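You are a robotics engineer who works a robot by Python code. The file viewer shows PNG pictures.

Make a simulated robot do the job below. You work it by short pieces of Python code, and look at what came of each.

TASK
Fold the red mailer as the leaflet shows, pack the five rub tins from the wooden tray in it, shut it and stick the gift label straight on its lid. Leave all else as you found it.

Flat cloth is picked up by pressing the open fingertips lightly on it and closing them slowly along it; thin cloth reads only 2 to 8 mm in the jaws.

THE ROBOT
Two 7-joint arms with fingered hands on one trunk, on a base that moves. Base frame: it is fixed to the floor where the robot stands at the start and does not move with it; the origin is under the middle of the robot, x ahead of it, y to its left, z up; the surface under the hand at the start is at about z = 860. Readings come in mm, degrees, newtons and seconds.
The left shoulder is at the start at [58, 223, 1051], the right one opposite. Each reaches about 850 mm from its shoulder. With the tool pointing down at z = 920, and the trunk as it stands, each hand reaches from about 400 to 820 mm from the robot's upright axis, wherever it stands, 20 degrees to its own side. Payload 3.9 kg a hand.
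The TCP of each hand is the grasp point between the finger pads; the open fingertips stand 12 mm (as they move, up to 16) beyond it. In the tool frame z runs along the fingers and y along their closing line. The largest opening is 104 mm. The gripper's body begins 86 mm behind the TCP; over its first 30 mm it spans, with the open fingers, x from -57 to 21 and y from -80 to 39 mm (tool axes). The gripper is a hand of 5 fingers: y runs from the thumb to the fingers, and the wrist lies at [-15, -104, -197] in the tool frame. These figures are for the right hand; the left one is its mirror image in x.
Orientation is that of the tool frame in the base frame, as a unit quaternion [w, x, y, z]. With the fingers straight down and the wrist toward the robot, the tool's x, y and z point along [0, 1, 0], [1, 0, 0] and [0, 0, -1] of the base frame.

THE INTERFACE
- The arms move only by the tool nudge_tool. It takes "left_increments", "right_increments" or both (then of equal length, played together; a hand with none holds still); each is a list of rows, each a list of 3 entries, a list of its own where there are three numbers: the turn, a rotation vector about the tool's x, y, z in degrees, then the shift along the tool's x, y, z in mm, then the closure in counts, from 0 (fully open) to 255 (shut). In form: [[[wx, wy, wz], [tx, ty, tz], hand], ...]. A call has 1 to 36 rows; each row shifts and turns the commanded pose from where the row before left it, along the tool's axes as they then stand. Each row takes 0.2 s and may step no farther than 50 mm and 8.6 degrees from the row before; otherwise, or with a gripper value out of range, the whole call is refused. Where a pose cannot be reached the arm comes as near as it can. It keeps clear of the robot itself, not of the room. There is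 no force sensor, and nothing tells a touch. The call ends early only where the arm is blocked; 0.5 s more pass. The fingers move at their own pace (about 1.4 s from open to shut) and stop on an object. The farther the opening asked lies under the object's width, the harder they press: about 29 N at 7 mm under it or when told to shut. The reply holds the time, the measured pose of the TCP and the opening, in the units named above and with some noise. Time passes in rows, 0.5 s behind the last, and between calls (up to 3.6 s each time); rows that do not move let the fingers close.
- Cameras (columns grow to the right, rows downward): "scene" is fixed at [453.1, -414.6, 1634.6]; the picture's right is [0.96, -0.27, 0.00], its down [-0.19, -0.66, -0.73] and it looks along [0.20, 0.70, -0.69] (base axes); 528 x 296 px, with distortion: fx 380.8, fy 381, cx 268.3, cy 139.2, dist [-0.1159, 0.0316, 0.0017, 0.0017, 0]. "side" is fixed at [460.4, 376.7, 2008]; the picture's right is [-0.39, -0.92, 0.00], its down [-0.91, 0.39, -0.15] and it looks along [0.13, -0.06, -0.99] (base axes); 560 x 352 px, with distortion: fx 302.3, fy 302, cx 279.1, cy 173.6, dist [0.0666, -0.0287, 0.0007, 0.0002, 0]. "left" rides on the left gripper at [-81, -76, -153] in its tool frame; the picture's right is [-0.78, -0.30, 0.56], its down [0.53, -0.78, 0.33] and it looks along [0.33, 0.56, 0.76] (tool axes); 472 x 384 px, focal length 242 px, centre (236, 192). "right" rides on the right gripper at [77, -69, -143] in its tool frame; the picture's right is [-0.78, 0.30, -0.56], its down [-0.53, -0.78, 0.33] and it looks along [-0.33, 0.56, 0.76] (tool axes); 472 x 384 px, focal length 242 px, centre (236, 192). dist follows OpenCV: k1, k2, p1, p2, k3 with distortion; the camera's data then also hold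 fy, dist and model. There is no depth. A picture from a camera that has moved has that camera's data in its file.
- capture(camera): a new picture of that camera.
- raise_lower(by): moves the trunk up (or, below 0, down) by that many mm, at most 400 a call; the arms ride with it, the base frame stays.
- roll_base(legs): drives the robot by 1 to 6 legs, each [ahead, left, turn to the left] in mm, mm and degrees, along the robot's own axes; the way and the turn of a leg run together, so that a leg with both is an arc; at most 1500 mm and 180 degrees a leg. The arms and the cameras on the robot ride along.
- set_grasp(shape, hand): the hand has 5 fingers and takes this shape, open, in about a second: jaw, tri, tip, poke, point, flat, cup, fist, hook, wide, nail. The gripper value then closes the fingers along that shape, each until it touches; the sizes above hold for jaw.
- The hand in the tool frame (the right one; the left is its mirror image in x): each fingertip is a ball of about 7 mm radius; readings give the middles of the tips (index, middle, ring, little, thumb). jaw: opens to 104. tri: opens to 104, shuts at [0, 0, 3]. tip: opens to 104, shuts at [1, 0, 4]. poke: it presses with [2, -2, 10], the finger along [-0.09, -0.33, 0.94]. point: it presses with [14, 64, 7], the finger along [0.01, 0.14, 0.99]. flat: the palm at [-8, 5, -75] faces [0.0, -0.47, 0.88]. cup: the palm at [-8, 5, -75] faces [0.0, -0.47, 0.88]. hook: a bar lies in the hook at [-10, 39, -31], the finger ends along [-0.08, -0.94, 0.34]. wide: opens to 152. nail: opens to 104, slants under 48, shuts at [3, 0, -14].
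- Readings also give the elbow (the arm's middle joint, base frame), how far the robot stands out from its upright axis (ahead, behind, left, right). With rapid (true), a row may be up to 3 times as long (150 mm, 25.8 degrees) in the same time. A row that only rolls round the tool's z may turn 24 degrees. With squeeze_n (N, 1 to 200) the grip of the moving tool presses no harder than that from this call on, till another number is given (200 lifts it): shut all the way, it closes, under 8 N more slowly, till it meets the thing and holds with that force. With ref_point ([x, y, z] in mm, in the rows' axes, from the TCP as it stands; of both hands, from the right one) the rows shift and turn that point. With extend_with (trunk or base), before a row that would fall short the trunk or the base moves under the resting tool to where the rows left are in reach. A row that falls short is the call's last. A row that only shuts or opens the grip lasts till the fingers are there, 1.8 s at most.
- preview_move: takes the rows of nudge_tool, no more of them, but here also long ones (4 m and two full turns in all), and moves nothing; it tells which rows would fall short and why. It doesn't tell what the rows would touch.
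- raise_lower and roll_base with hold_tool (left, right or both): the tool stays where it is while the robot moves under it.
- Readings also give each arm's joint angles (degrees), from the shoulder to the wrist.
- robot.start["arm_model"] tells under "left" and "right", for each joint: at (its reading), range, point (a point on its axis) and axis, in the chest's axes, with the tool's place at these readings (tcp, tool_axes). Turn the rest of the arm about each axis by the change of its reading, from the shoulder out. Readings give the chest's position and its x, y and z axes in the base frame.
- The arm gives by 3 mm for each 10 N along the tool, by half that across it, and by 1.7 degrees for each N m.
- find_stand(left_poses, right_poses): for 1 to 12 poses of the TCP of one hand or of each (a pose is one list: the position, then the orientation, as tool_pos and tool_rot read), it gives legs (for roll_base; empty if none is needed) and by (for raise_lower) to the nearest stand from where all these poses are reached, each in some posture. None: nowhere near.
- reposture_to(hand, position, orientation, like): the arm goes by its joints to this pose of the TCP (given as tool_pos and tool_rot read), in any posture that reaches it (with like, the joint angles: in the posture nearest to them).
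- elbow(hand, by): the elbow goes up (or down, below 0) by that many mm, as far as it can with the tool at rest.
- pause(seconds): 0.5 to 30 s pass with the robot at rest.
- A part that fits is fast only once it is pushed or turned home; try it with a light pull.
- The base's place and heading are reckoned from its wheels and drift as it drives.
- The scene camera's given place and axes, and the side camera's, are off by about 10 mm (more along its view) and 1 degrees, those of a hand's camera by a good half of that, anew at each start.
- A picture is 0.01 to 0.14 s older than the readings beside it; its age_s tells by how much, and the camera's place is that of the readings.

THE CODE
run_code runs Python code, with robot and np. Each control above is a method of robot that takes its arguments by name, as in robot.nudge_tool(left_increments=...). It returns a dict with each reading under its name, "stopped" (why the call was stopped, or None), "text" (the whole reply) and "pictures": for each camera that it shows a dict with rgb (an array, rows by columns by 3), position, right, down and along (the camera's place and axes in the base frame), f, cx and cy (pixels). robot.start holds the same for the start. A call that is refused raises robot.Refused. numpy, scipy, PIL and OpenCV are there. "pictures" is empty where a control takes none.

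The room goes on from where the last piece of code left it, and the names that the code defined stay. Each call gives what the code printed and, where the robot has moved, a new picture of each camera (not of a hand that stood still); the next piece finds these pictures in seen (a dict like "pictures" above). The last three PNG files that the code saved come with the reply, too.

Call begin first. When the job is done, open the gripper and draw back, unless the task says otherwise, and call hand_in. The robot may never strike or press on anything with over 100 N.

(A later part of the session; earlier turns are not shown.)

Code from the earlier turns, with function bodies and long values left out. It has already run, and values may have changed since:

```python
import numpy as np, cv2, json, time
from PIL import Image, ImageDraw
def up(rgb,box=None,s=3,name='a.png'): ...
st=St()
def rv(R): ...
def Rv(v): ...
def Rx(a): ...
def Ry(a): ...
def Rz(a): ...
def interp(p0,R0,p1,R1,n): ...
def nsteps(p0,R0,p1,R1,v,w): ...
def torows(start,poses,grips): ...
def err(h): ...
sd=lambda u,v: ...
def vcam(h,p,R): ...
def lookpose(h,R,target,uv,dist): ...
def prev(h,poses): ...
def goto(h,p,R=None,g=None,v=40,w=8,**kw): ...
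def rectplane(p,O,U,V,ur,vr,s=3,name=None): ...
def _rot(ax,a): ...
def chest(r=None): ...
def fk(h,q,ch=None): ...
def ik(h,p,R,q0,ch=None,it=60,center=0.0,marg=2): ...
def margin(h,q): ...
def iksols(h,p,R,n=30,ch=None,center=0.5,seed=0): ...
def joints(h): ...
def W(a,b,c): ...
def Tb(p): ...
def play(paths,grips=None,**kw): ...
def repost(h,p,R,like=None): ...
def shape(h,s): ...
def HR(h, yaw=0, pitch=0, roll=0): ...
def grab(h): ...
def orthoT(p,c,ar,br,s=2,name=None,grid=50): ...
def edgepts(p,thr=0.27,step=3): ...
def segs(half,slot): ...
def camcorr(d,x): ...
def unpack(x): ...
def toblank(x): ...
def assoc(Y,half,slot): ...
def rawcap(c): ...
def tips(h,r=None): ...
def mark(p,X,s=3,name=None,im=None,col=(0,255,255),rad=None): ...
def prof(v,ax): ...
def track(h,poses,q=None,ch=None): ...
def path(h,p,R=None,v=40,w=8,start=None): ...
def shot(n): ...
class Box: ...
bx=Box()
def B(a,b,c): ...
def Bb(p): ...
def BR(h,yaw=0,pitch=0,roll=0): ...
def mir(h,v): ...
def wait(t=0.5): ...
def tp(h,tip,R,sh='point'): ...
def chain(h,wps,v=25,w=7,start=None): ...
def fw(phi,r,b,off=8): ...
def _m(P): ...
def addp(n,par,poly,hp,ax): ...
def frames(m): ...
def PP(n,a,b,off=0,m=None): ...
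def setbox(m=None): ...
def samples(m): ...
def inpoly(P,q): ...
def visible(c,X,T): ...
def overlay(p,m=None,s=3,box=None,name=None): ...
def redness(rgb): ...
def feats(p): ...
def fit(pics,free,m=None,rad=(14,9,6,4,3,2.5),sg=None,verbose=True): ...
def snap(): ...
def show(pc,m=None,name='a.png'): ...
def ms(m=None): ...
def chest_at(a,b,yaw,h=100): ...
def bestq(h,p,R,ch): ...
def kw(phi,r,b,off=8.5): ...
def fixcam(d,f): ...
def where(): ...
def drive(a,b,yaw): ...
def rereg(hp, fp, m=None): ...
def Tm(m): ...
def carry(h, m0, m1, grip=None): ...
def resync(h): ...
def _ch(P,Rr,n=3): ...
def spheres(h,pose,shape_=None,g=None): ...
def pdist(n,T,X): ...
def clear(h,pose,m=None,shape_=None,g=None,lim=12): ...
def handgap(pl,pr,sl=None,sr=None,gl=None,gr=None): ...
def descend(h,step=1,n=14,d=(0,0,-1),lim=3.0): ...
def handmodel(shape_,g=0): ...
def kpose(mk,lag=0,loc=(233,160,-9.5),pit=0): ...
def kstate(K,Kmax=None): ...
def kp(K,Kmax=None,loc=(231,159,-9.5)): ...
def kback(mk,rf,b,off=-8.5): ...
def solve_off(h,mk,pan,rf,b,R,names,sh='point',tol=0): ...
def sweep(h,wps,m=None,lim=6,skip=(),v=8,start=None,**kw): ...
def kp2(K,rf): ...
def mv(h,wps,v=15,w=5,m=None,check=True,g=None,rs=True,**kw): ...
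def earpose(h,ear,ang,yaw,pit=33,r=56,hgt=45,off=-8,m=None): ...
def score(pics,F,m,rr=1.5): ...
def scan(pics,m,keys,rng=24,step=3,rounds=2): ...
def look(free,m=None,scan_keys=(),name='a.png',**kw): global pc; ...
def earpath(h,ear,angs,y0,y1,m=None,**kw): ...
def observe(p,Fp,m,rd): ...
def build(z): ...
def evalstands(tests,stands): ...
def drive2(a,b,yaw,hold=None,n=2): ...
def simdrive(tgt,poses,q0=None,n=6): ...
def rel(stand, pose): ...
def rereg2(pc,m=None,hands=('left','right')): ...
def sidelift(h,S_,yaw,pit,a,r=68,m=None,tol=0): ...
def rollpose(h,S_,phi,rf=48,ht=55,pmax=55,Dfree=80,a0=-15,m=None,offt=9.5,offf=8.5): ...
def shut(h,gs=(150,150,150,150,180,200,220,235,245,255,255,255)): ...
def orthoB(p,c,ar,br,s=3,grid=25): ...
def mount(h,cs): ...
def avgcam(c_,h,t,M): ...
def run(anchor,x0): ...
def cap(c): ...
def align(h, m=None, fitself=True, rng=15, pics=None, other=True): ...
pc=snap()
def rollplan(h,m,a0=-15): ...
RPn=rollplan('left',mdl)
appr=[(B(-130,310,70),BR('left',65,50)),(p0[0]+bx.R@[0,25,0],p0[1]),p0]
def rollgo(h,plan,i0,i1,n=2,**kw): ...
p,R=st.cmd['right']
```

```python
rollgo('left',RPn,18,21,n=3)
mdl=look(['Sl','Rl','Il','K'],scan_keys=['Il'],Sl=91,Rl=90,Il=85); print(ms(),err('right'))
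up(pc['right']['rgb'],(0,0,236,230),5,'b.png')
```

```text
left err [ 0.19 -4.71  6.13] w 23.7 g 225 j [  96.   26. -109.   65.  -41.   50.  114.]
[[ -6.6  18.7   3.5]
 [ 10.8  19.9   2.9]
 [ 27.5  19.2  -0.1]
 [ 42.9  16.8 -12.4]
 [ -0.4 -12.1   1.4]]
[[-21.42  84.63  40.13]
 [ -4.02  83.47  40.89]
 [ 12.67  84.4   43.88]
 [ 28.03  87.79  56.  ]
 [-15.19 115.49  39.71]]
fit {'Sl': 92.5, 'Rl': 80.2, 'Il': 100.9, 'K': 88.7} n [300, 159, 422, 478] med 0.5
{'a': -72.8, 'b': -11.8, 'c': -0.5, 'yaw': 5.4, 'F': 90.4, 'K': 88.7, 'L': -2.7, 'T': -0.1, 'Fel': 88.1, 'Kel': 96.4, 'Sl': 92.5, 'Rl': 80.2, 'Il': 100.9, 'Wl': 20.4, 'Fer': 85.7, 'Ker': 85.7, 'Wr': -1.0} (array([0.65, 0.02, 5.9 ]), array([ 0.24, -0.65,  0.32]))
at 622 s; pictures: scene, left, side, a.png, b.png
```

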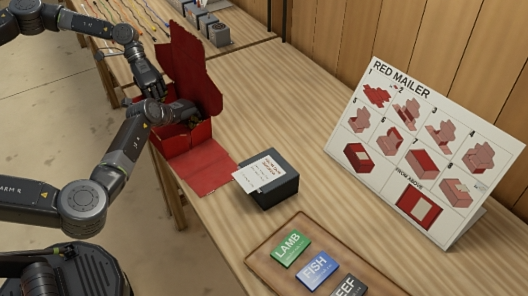

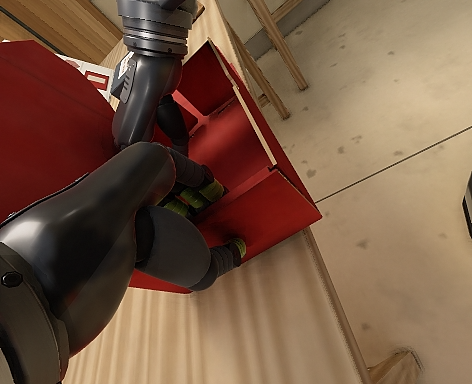

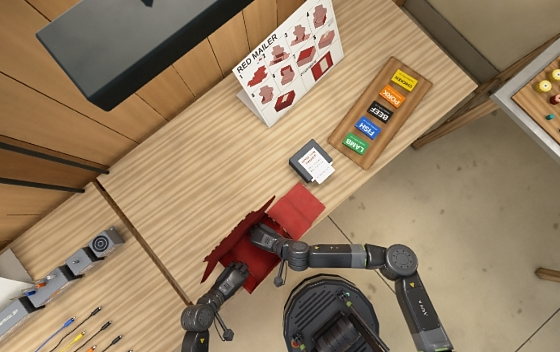

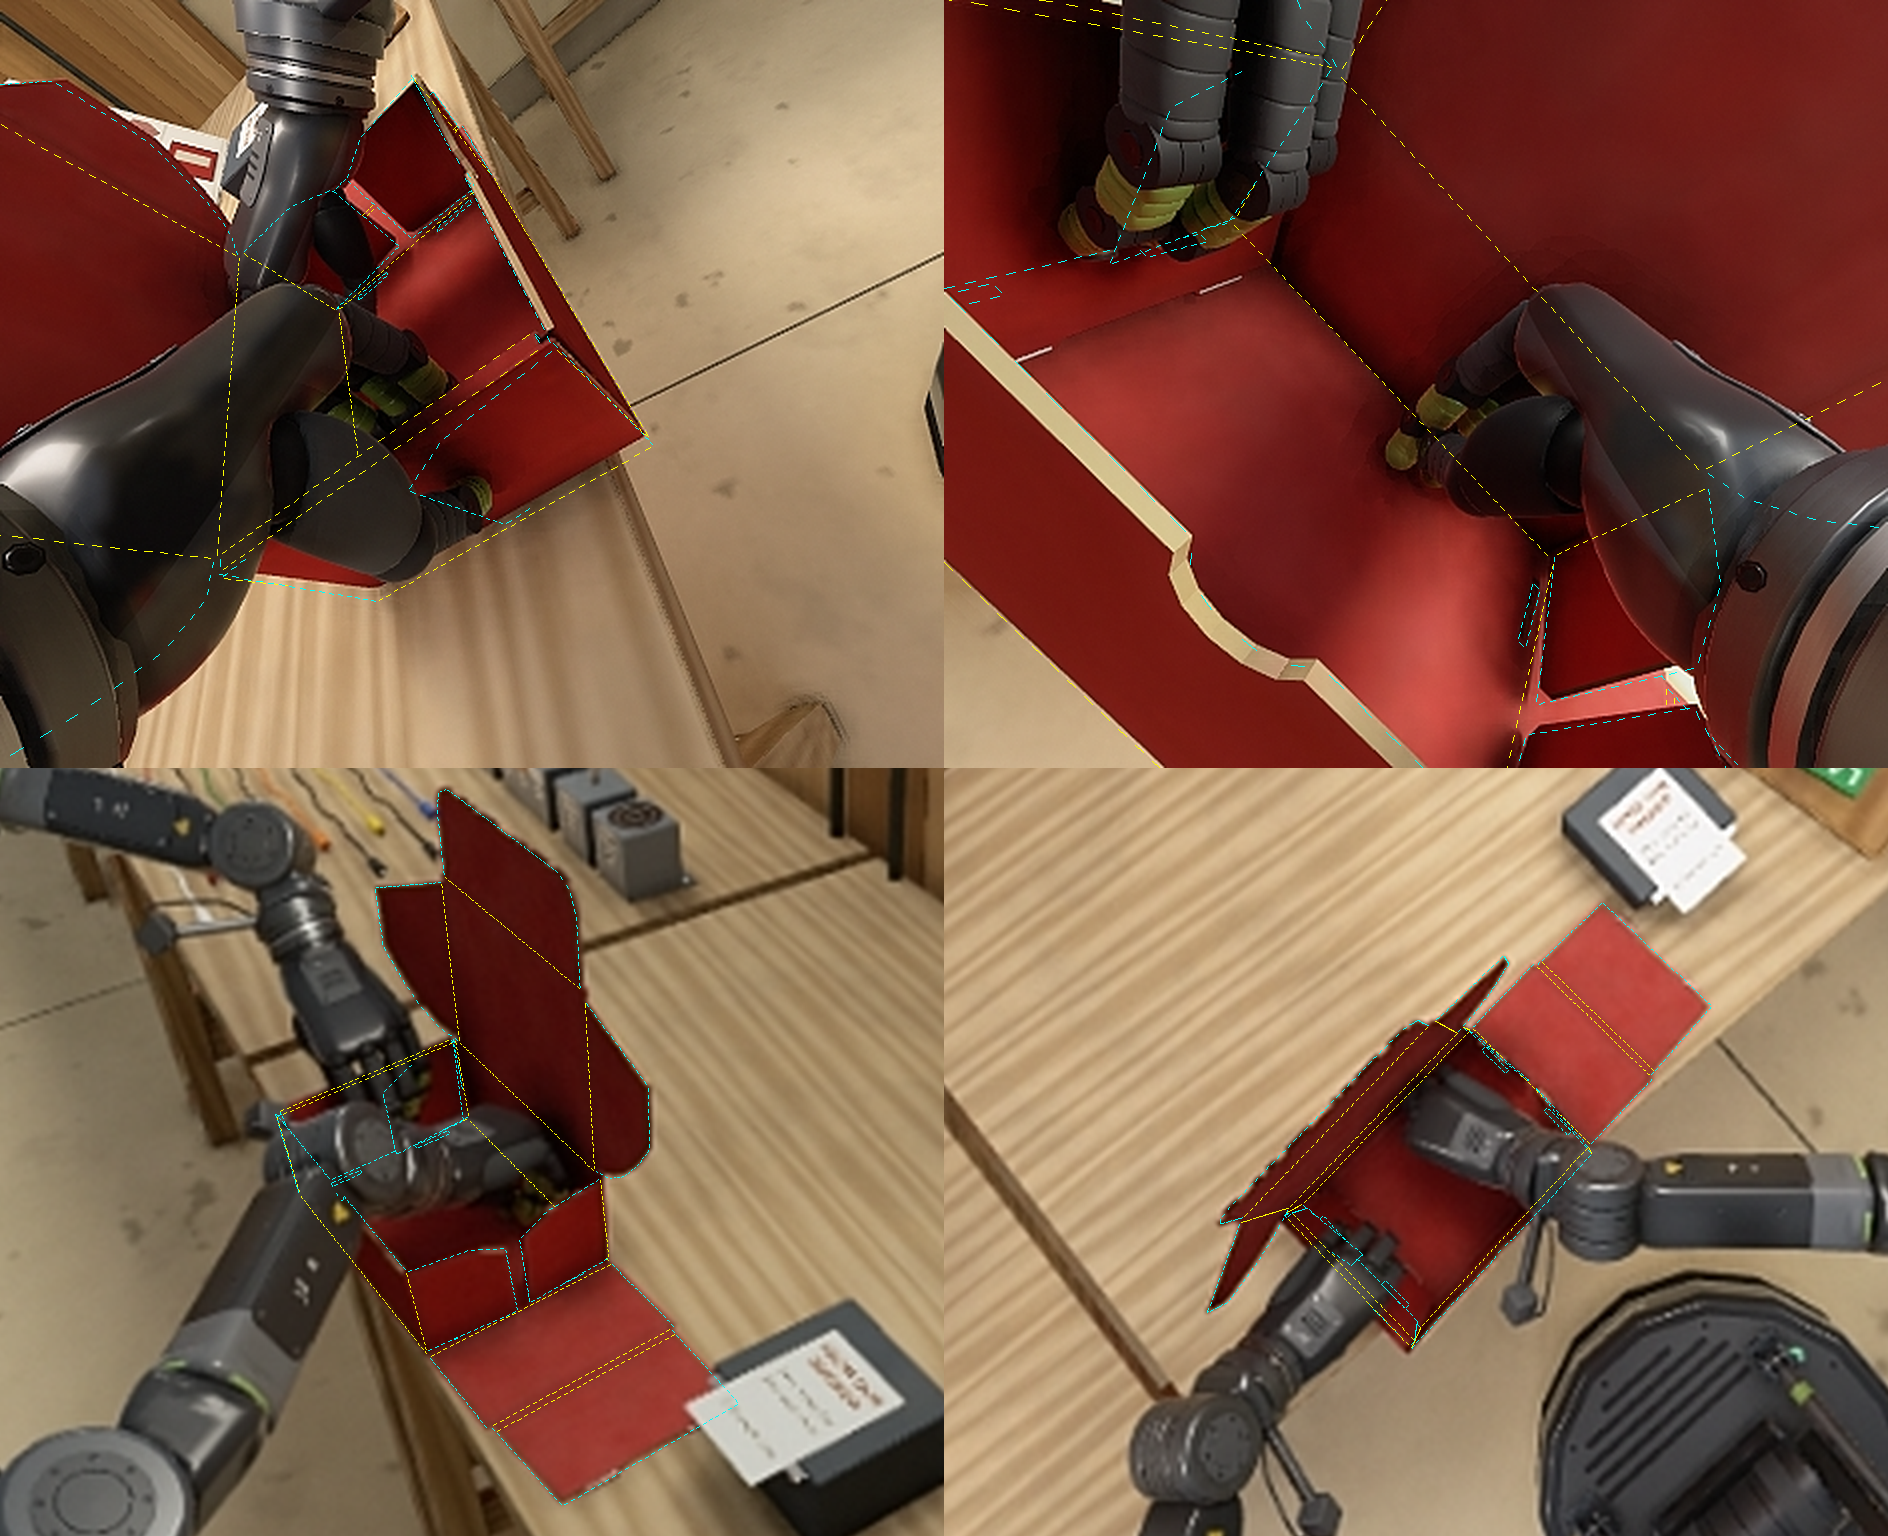

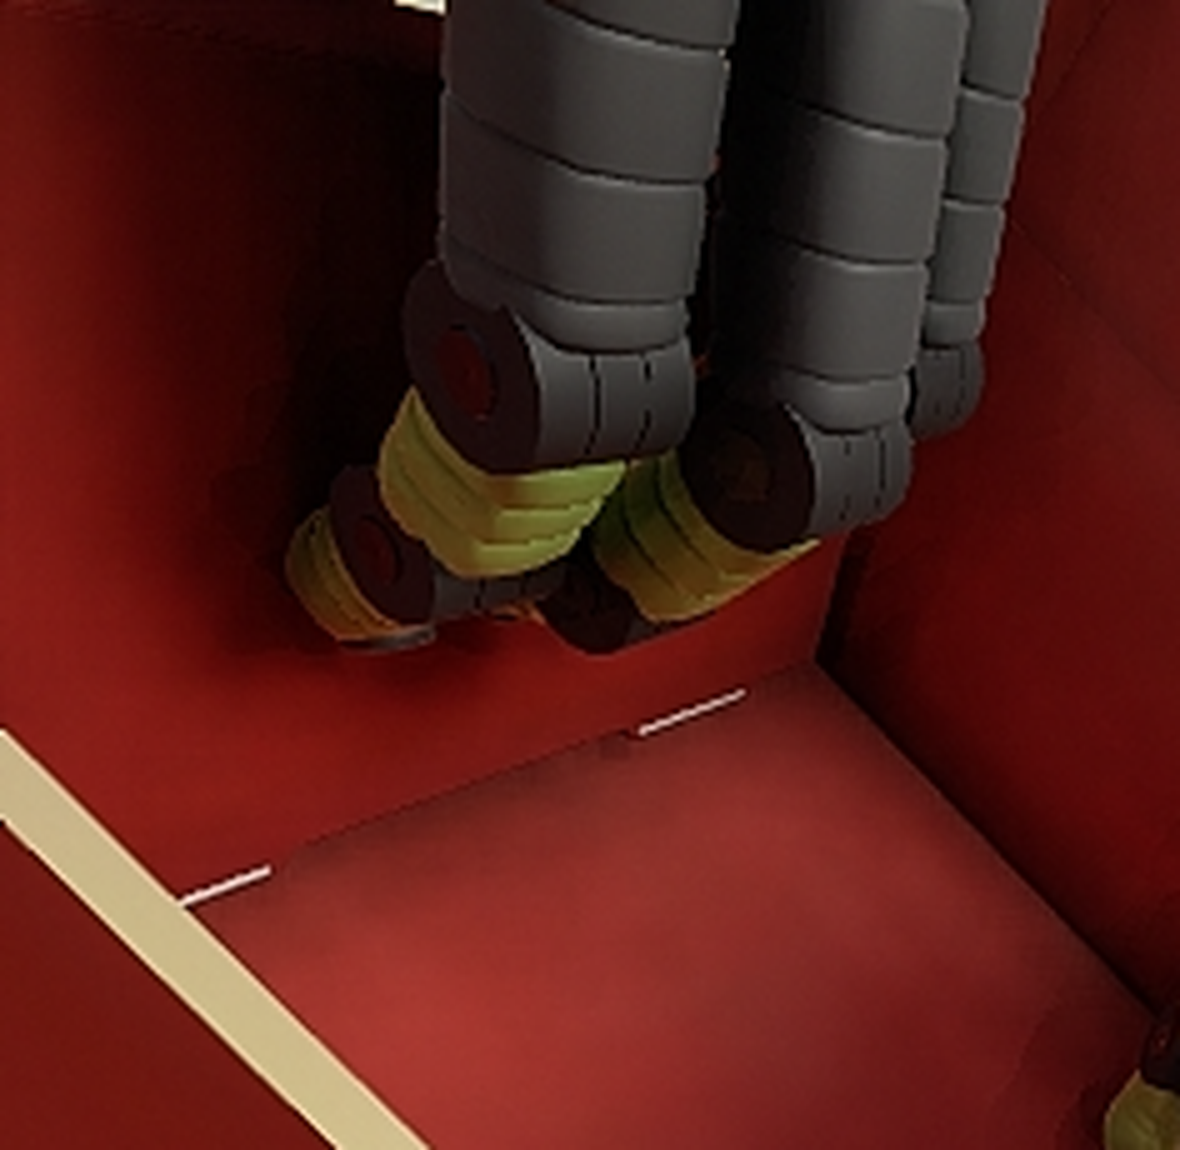

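```python
def rep(h): print(h,'err',(err(h)[0]@bx.R).round(1),'w',st.last[h+'_gripper_width'],'tips',Bb(tips(h))[[0,1,4]].round(1).tolist())
R_=BR('left',90,2)
play({'left':interp(*st.cmd['left'],B(-15,96.5,43),R_,4)},{'left':[200,180,180,180]}); rep('left')
play({'left':interp(*st.cmd['left'],B(-15,95,28),R_,6)}); rep('left')
pc=snap(); up(pc['right']['rgb'],(0,0,236,230),4,'a.png'); up(pc['left']['rgb'],(100,100,350,330),4,'b.png')
```

```text
left err [-0.2  2.4 -0.6] w 32.2 tips [[-20.0, 74.5, 38.9], [-4.5, 75.1, 39.8], [-14.3, 118.1, 39.1]]
left err [0.8 0.7 2.1] w 30.6 tips [[-19.5, 74.9, 27.0], [-3.3, 72.0, 28.5], [-14.2, 115.9, 28.2]]
at 625 s; pictures: scene, left, side, a.png, b.png
```

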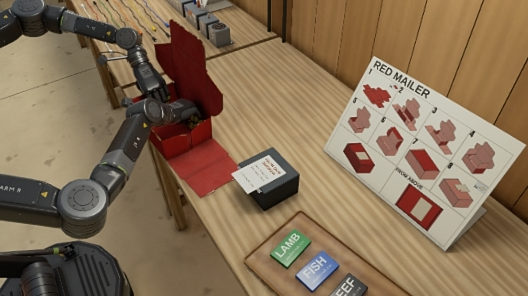

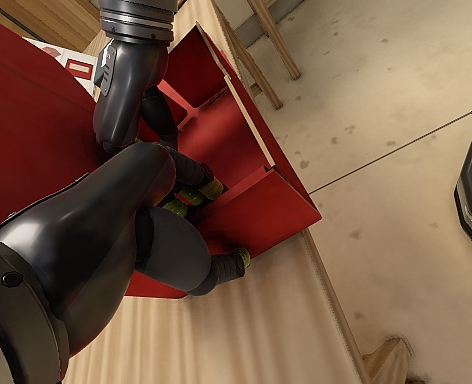

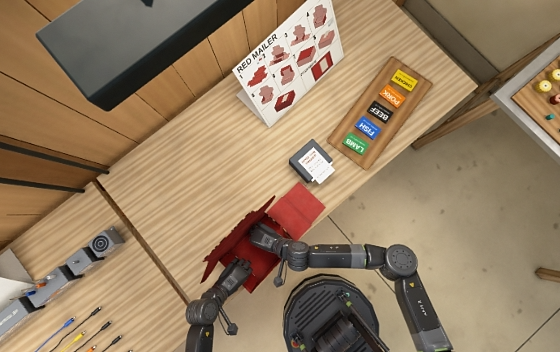

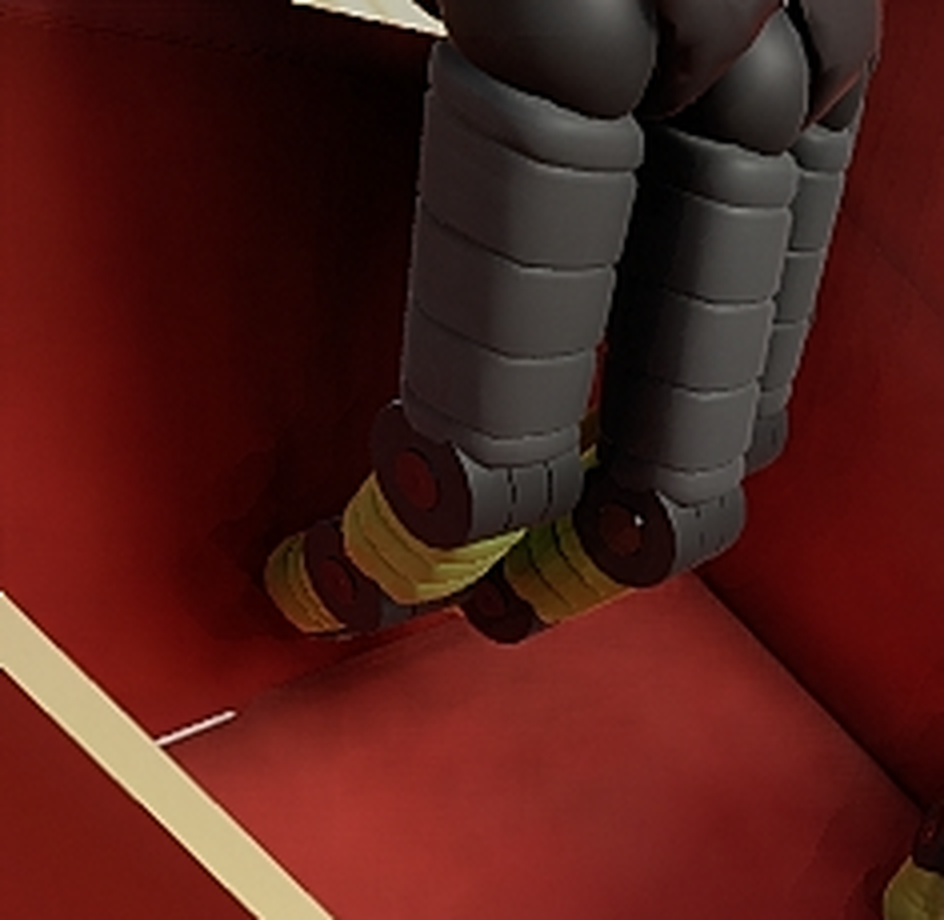

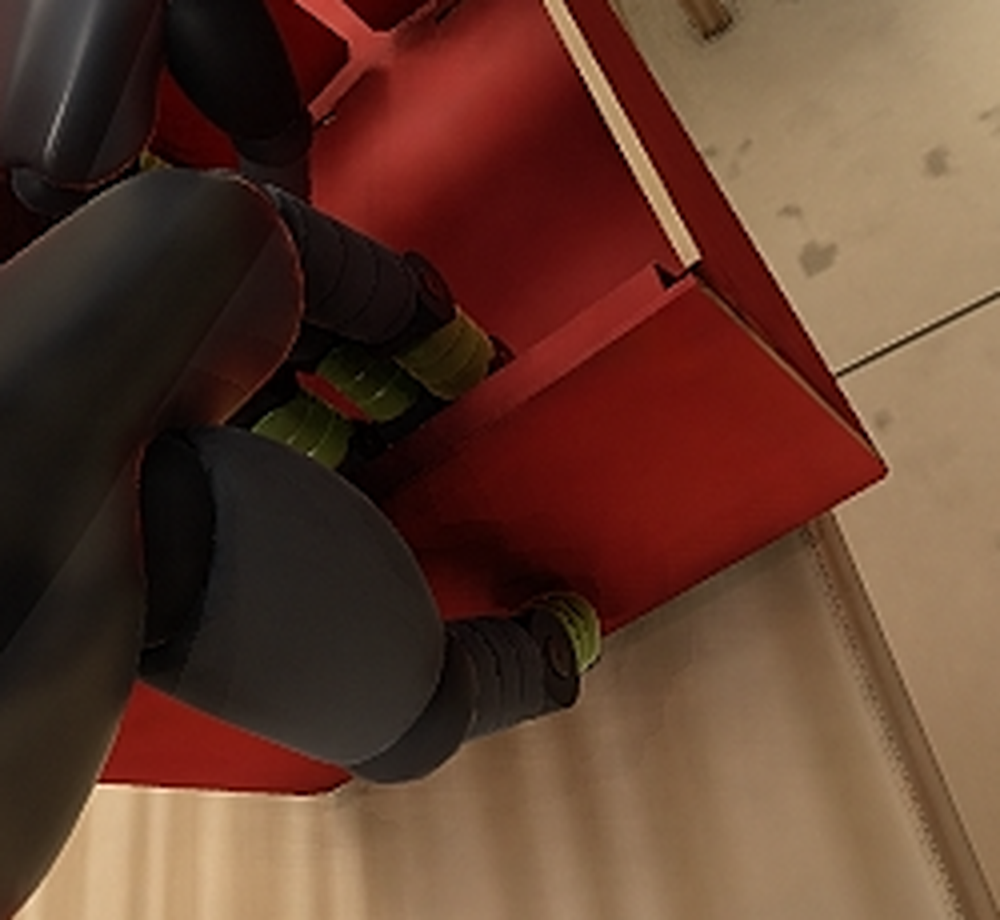

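```python
play({'left':interp(*st.cmd['left'],B(-15,104,33),R_,6)+[(B(-15,104,33),R_)]*3},{'left':[195,210,225,240,255,255,255,255,255]}); rep('left'); print(err('right'))
pc=snap(); up(pc['right']['rgb'],(0,0,236,230),4,'a.png'); up(pc['left']['rgb'],(100,100,350,330),4,'b.png')
```

```text
left err [ 0.1  1.  -1.3] w 12.0 tips [[-21.2, 93.3, 29.5], [-4.8, 92.1, 30.3], [-15.9, 111.0, 30.8]]
(array([1.95, 0.62, 5.4 ]), array([-0.05, -0.49,  0.05]))
at 627 s; pictures: scene, left, side, a.png, b.png
```

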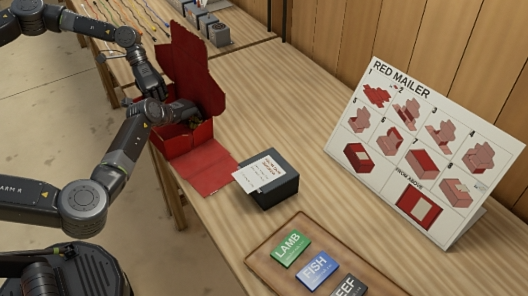

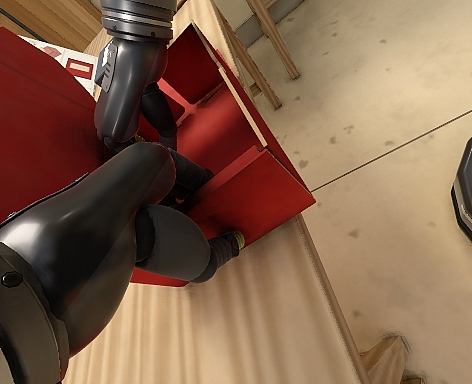

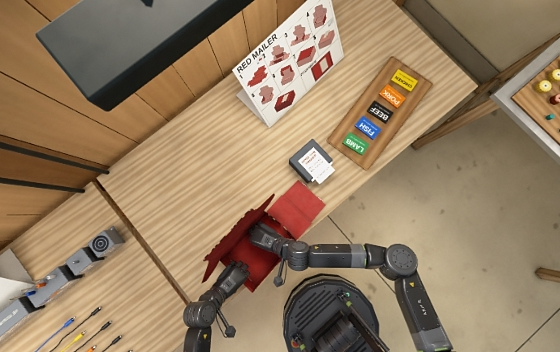

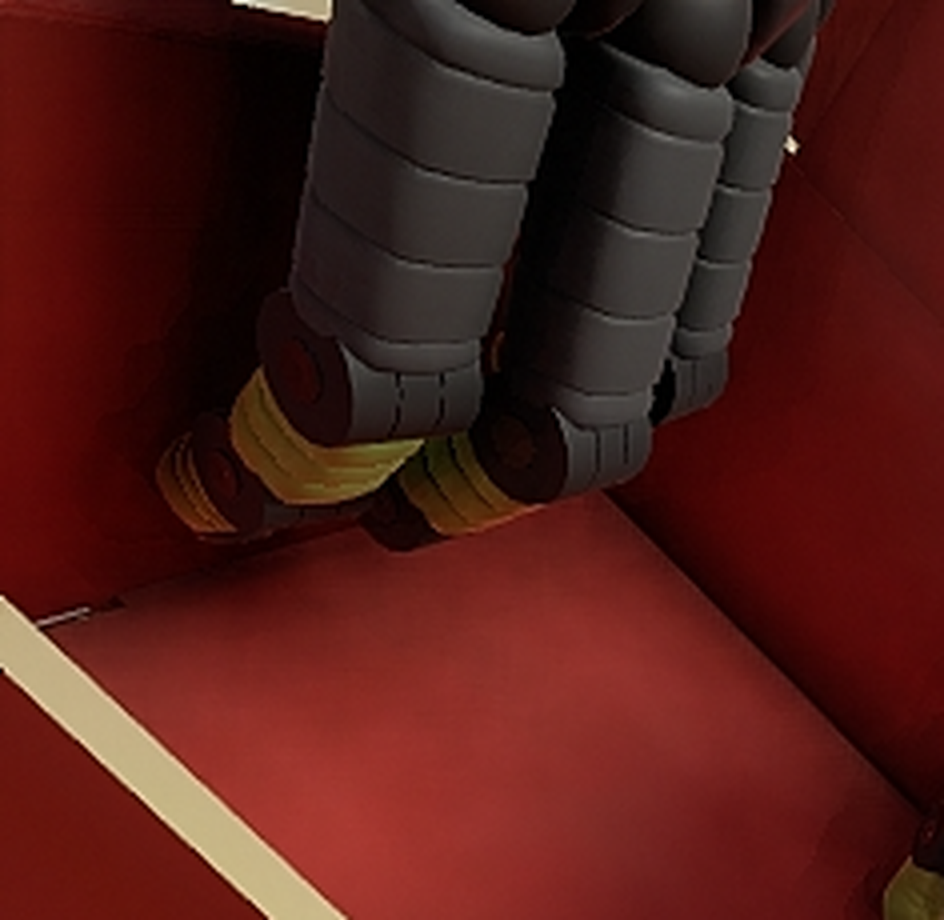

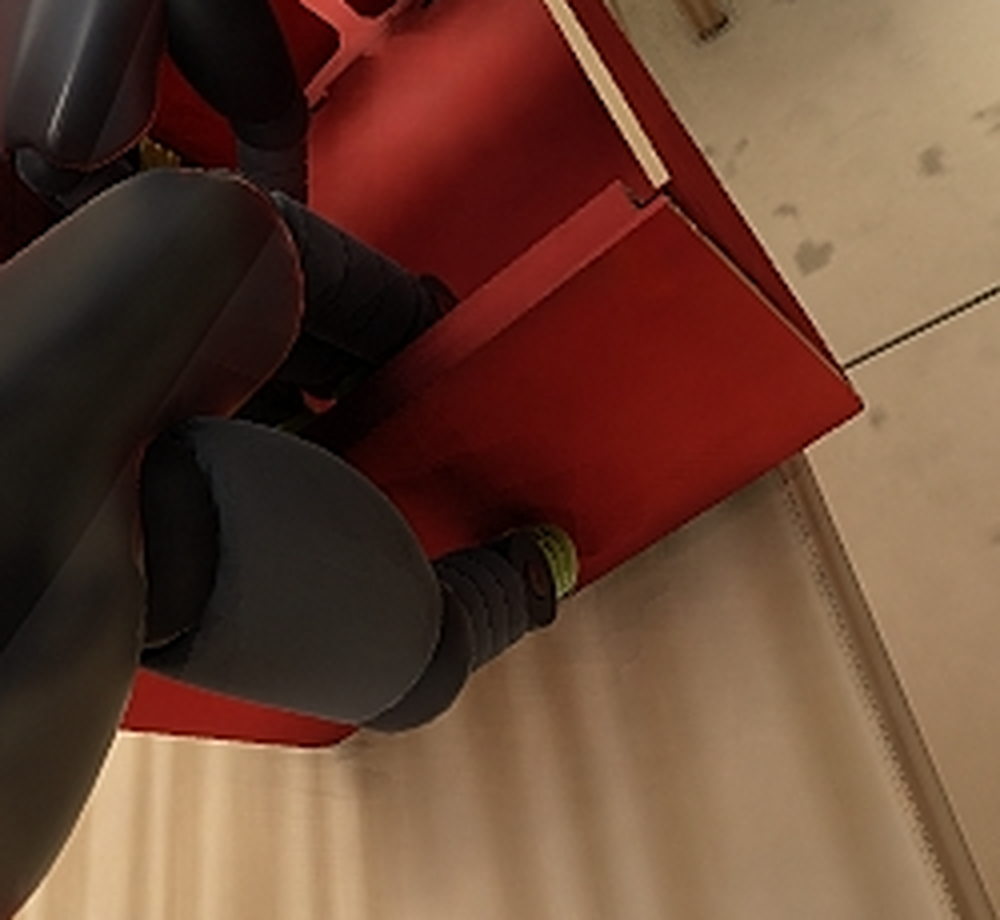

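```python
play({'left':interp(*st.cmd['left'],B(-15,103,29),R_,3)+[(B(-15,103,29),R_)]*2}); rep('left')
a1=cap('right')
play({'left':interp(*st.cmd['left'],B(-15,102,31),R_,2)+[(B(-15,102,31),R_)]*5},{'left':[255,255,225,205,185,185,185]}); rep('left')
pc=snap()
im=Image.new('RGB',(1888,920)); im.paste(up(a1['rgb'],(0,0,236,230),4),(0,0)); im.paste(up(pc['right']['rgb'],(0,0,236,230),4),(944,0)); im.save('a.png'); up(pc['left']['rgb'],(100,100,350,330),4,'b.png')
```

```text
left err [1.  0.9 1.2] w 11.6 tips [[-20.3, 92.1, 28.0], [-3.8, 92.6, 28.9], [-15.0, 109.8, 29.3]]
left err [-0.8  0.2 -0.2] w 27.8 tips [[-21.6, 81.2, 27.7], [-5.0, 81.6, 27.8], [-16.0, 123.5, 26.7]]
at 631 s; pictures: scene, left, side, a.png, b.png
```

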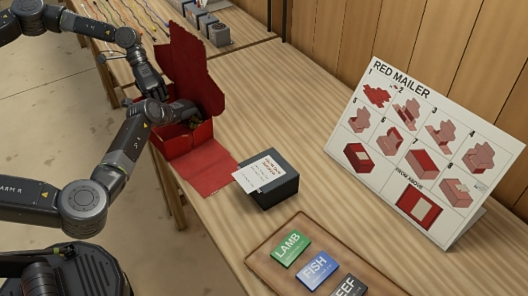

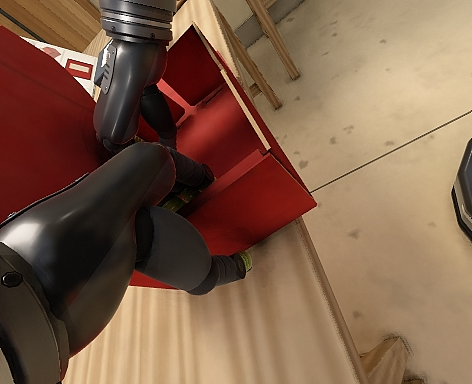

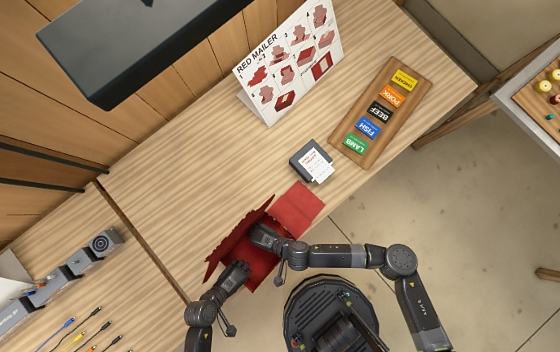

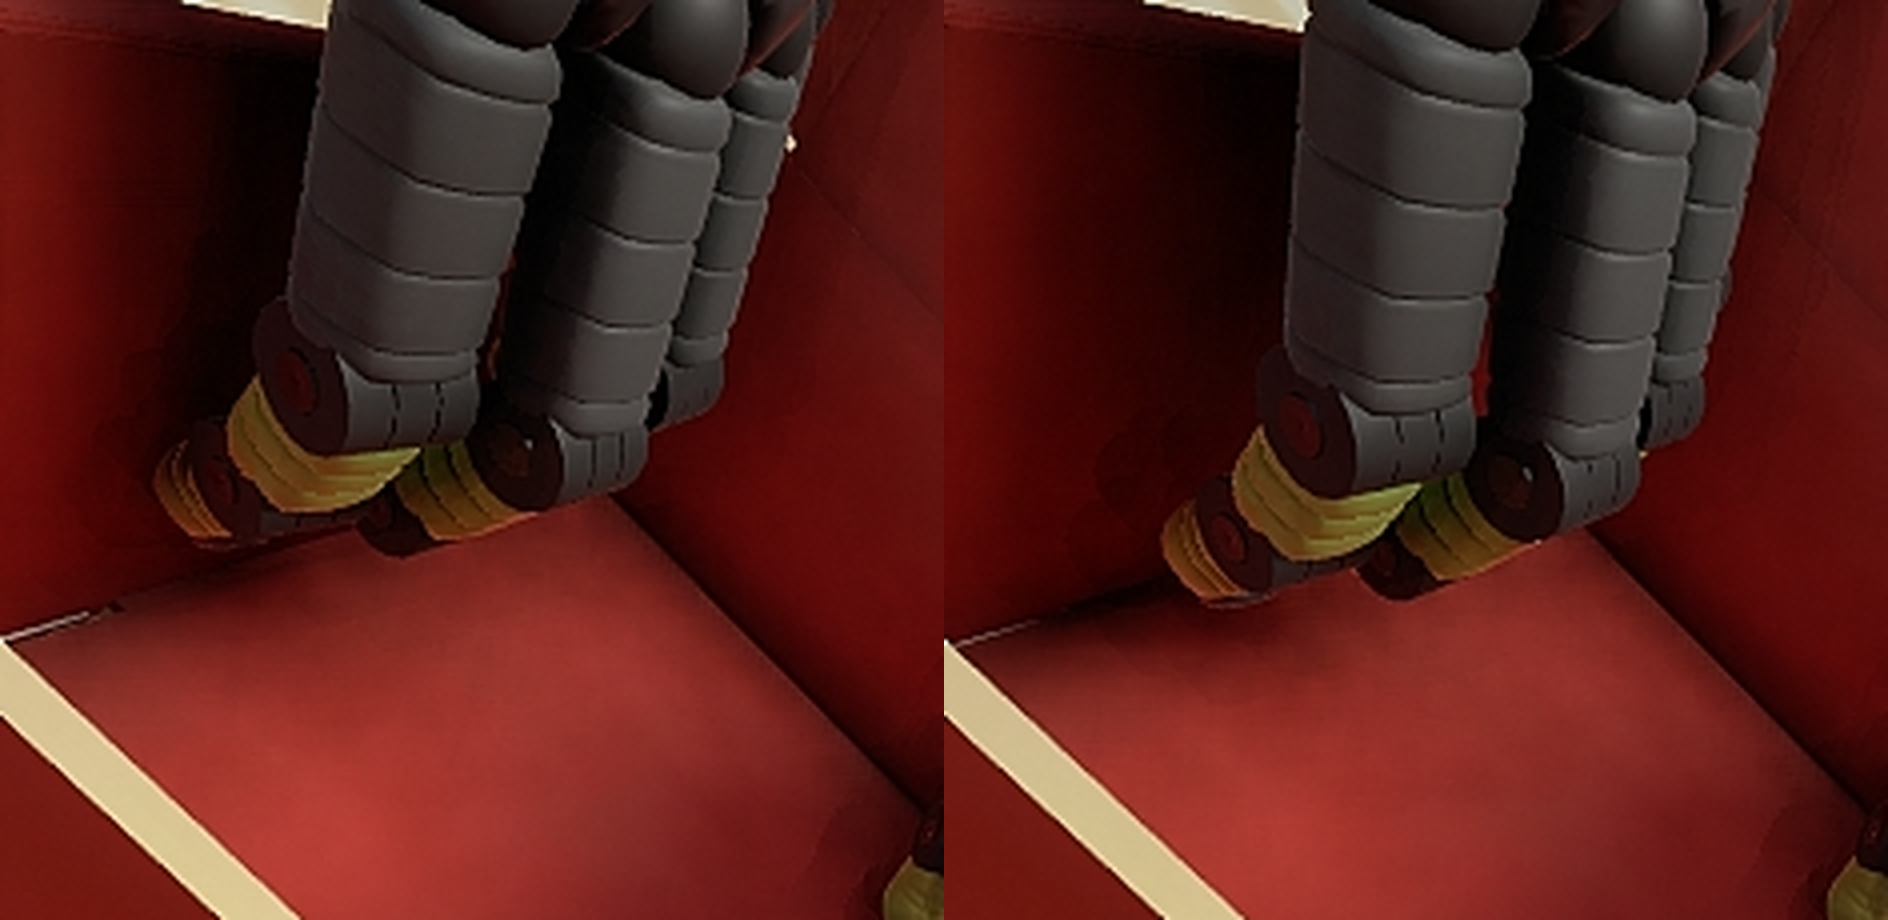

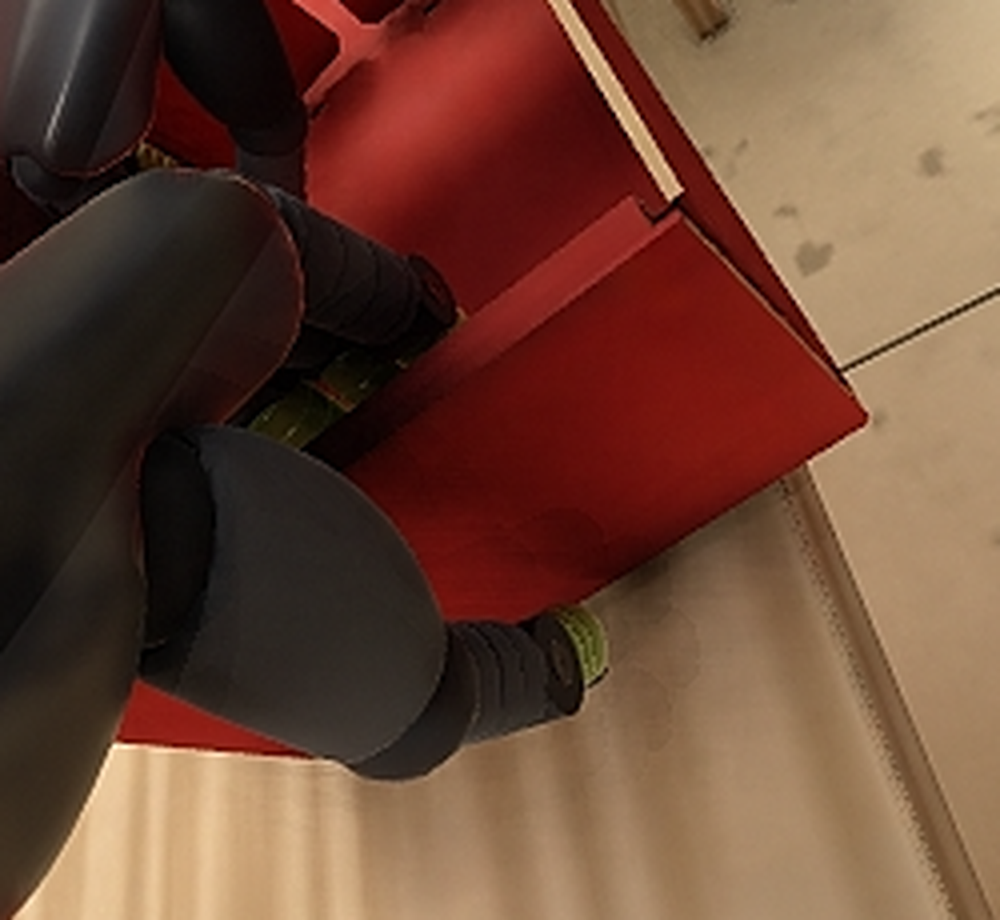

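```python
mv('left',[(B(-15,102,110),R_)],v=12)
mdl=look(['a','b','yaw','K','F','Sl'],Sl=90,Rl=90,Il=90,Kel=90,Fel=90,scan_keys=['b','yaw']); print(ms())
up(pc['right']['rgb'],(0,30,236,230),6,'b.png')
```

```text
left err [-0.83 -1.    0.4 ] [ 0.09  0.19 -0.19] j [ 104.   24. -110.   66.  -41.   56.  121.]
fit {'a': -73.0, 'b': -16.7, 'yaw': 7.1, 'K': 88.8, 'F': 90.1, 'Sl': 90.8} n [278, 203, 411, 483] med 0.5
{'a': -73.0, 'b': -16.7, 'c': -0.5, 'yaw': 7.1, 'F': 90.1, 'K': 88.8, 'L': -2.7, 'T': -0.1, 'Fel': 90, 'Kel': 90, 'Sl': 90.8, 'Rl': 90, 'Il': 90, 'Wl': 20.4, 'Fer': 85.7, 'Ker': 85.7, 'Wr': -1.0}
at 632 s; pictures: scene, left, side, a.png, b.png
```

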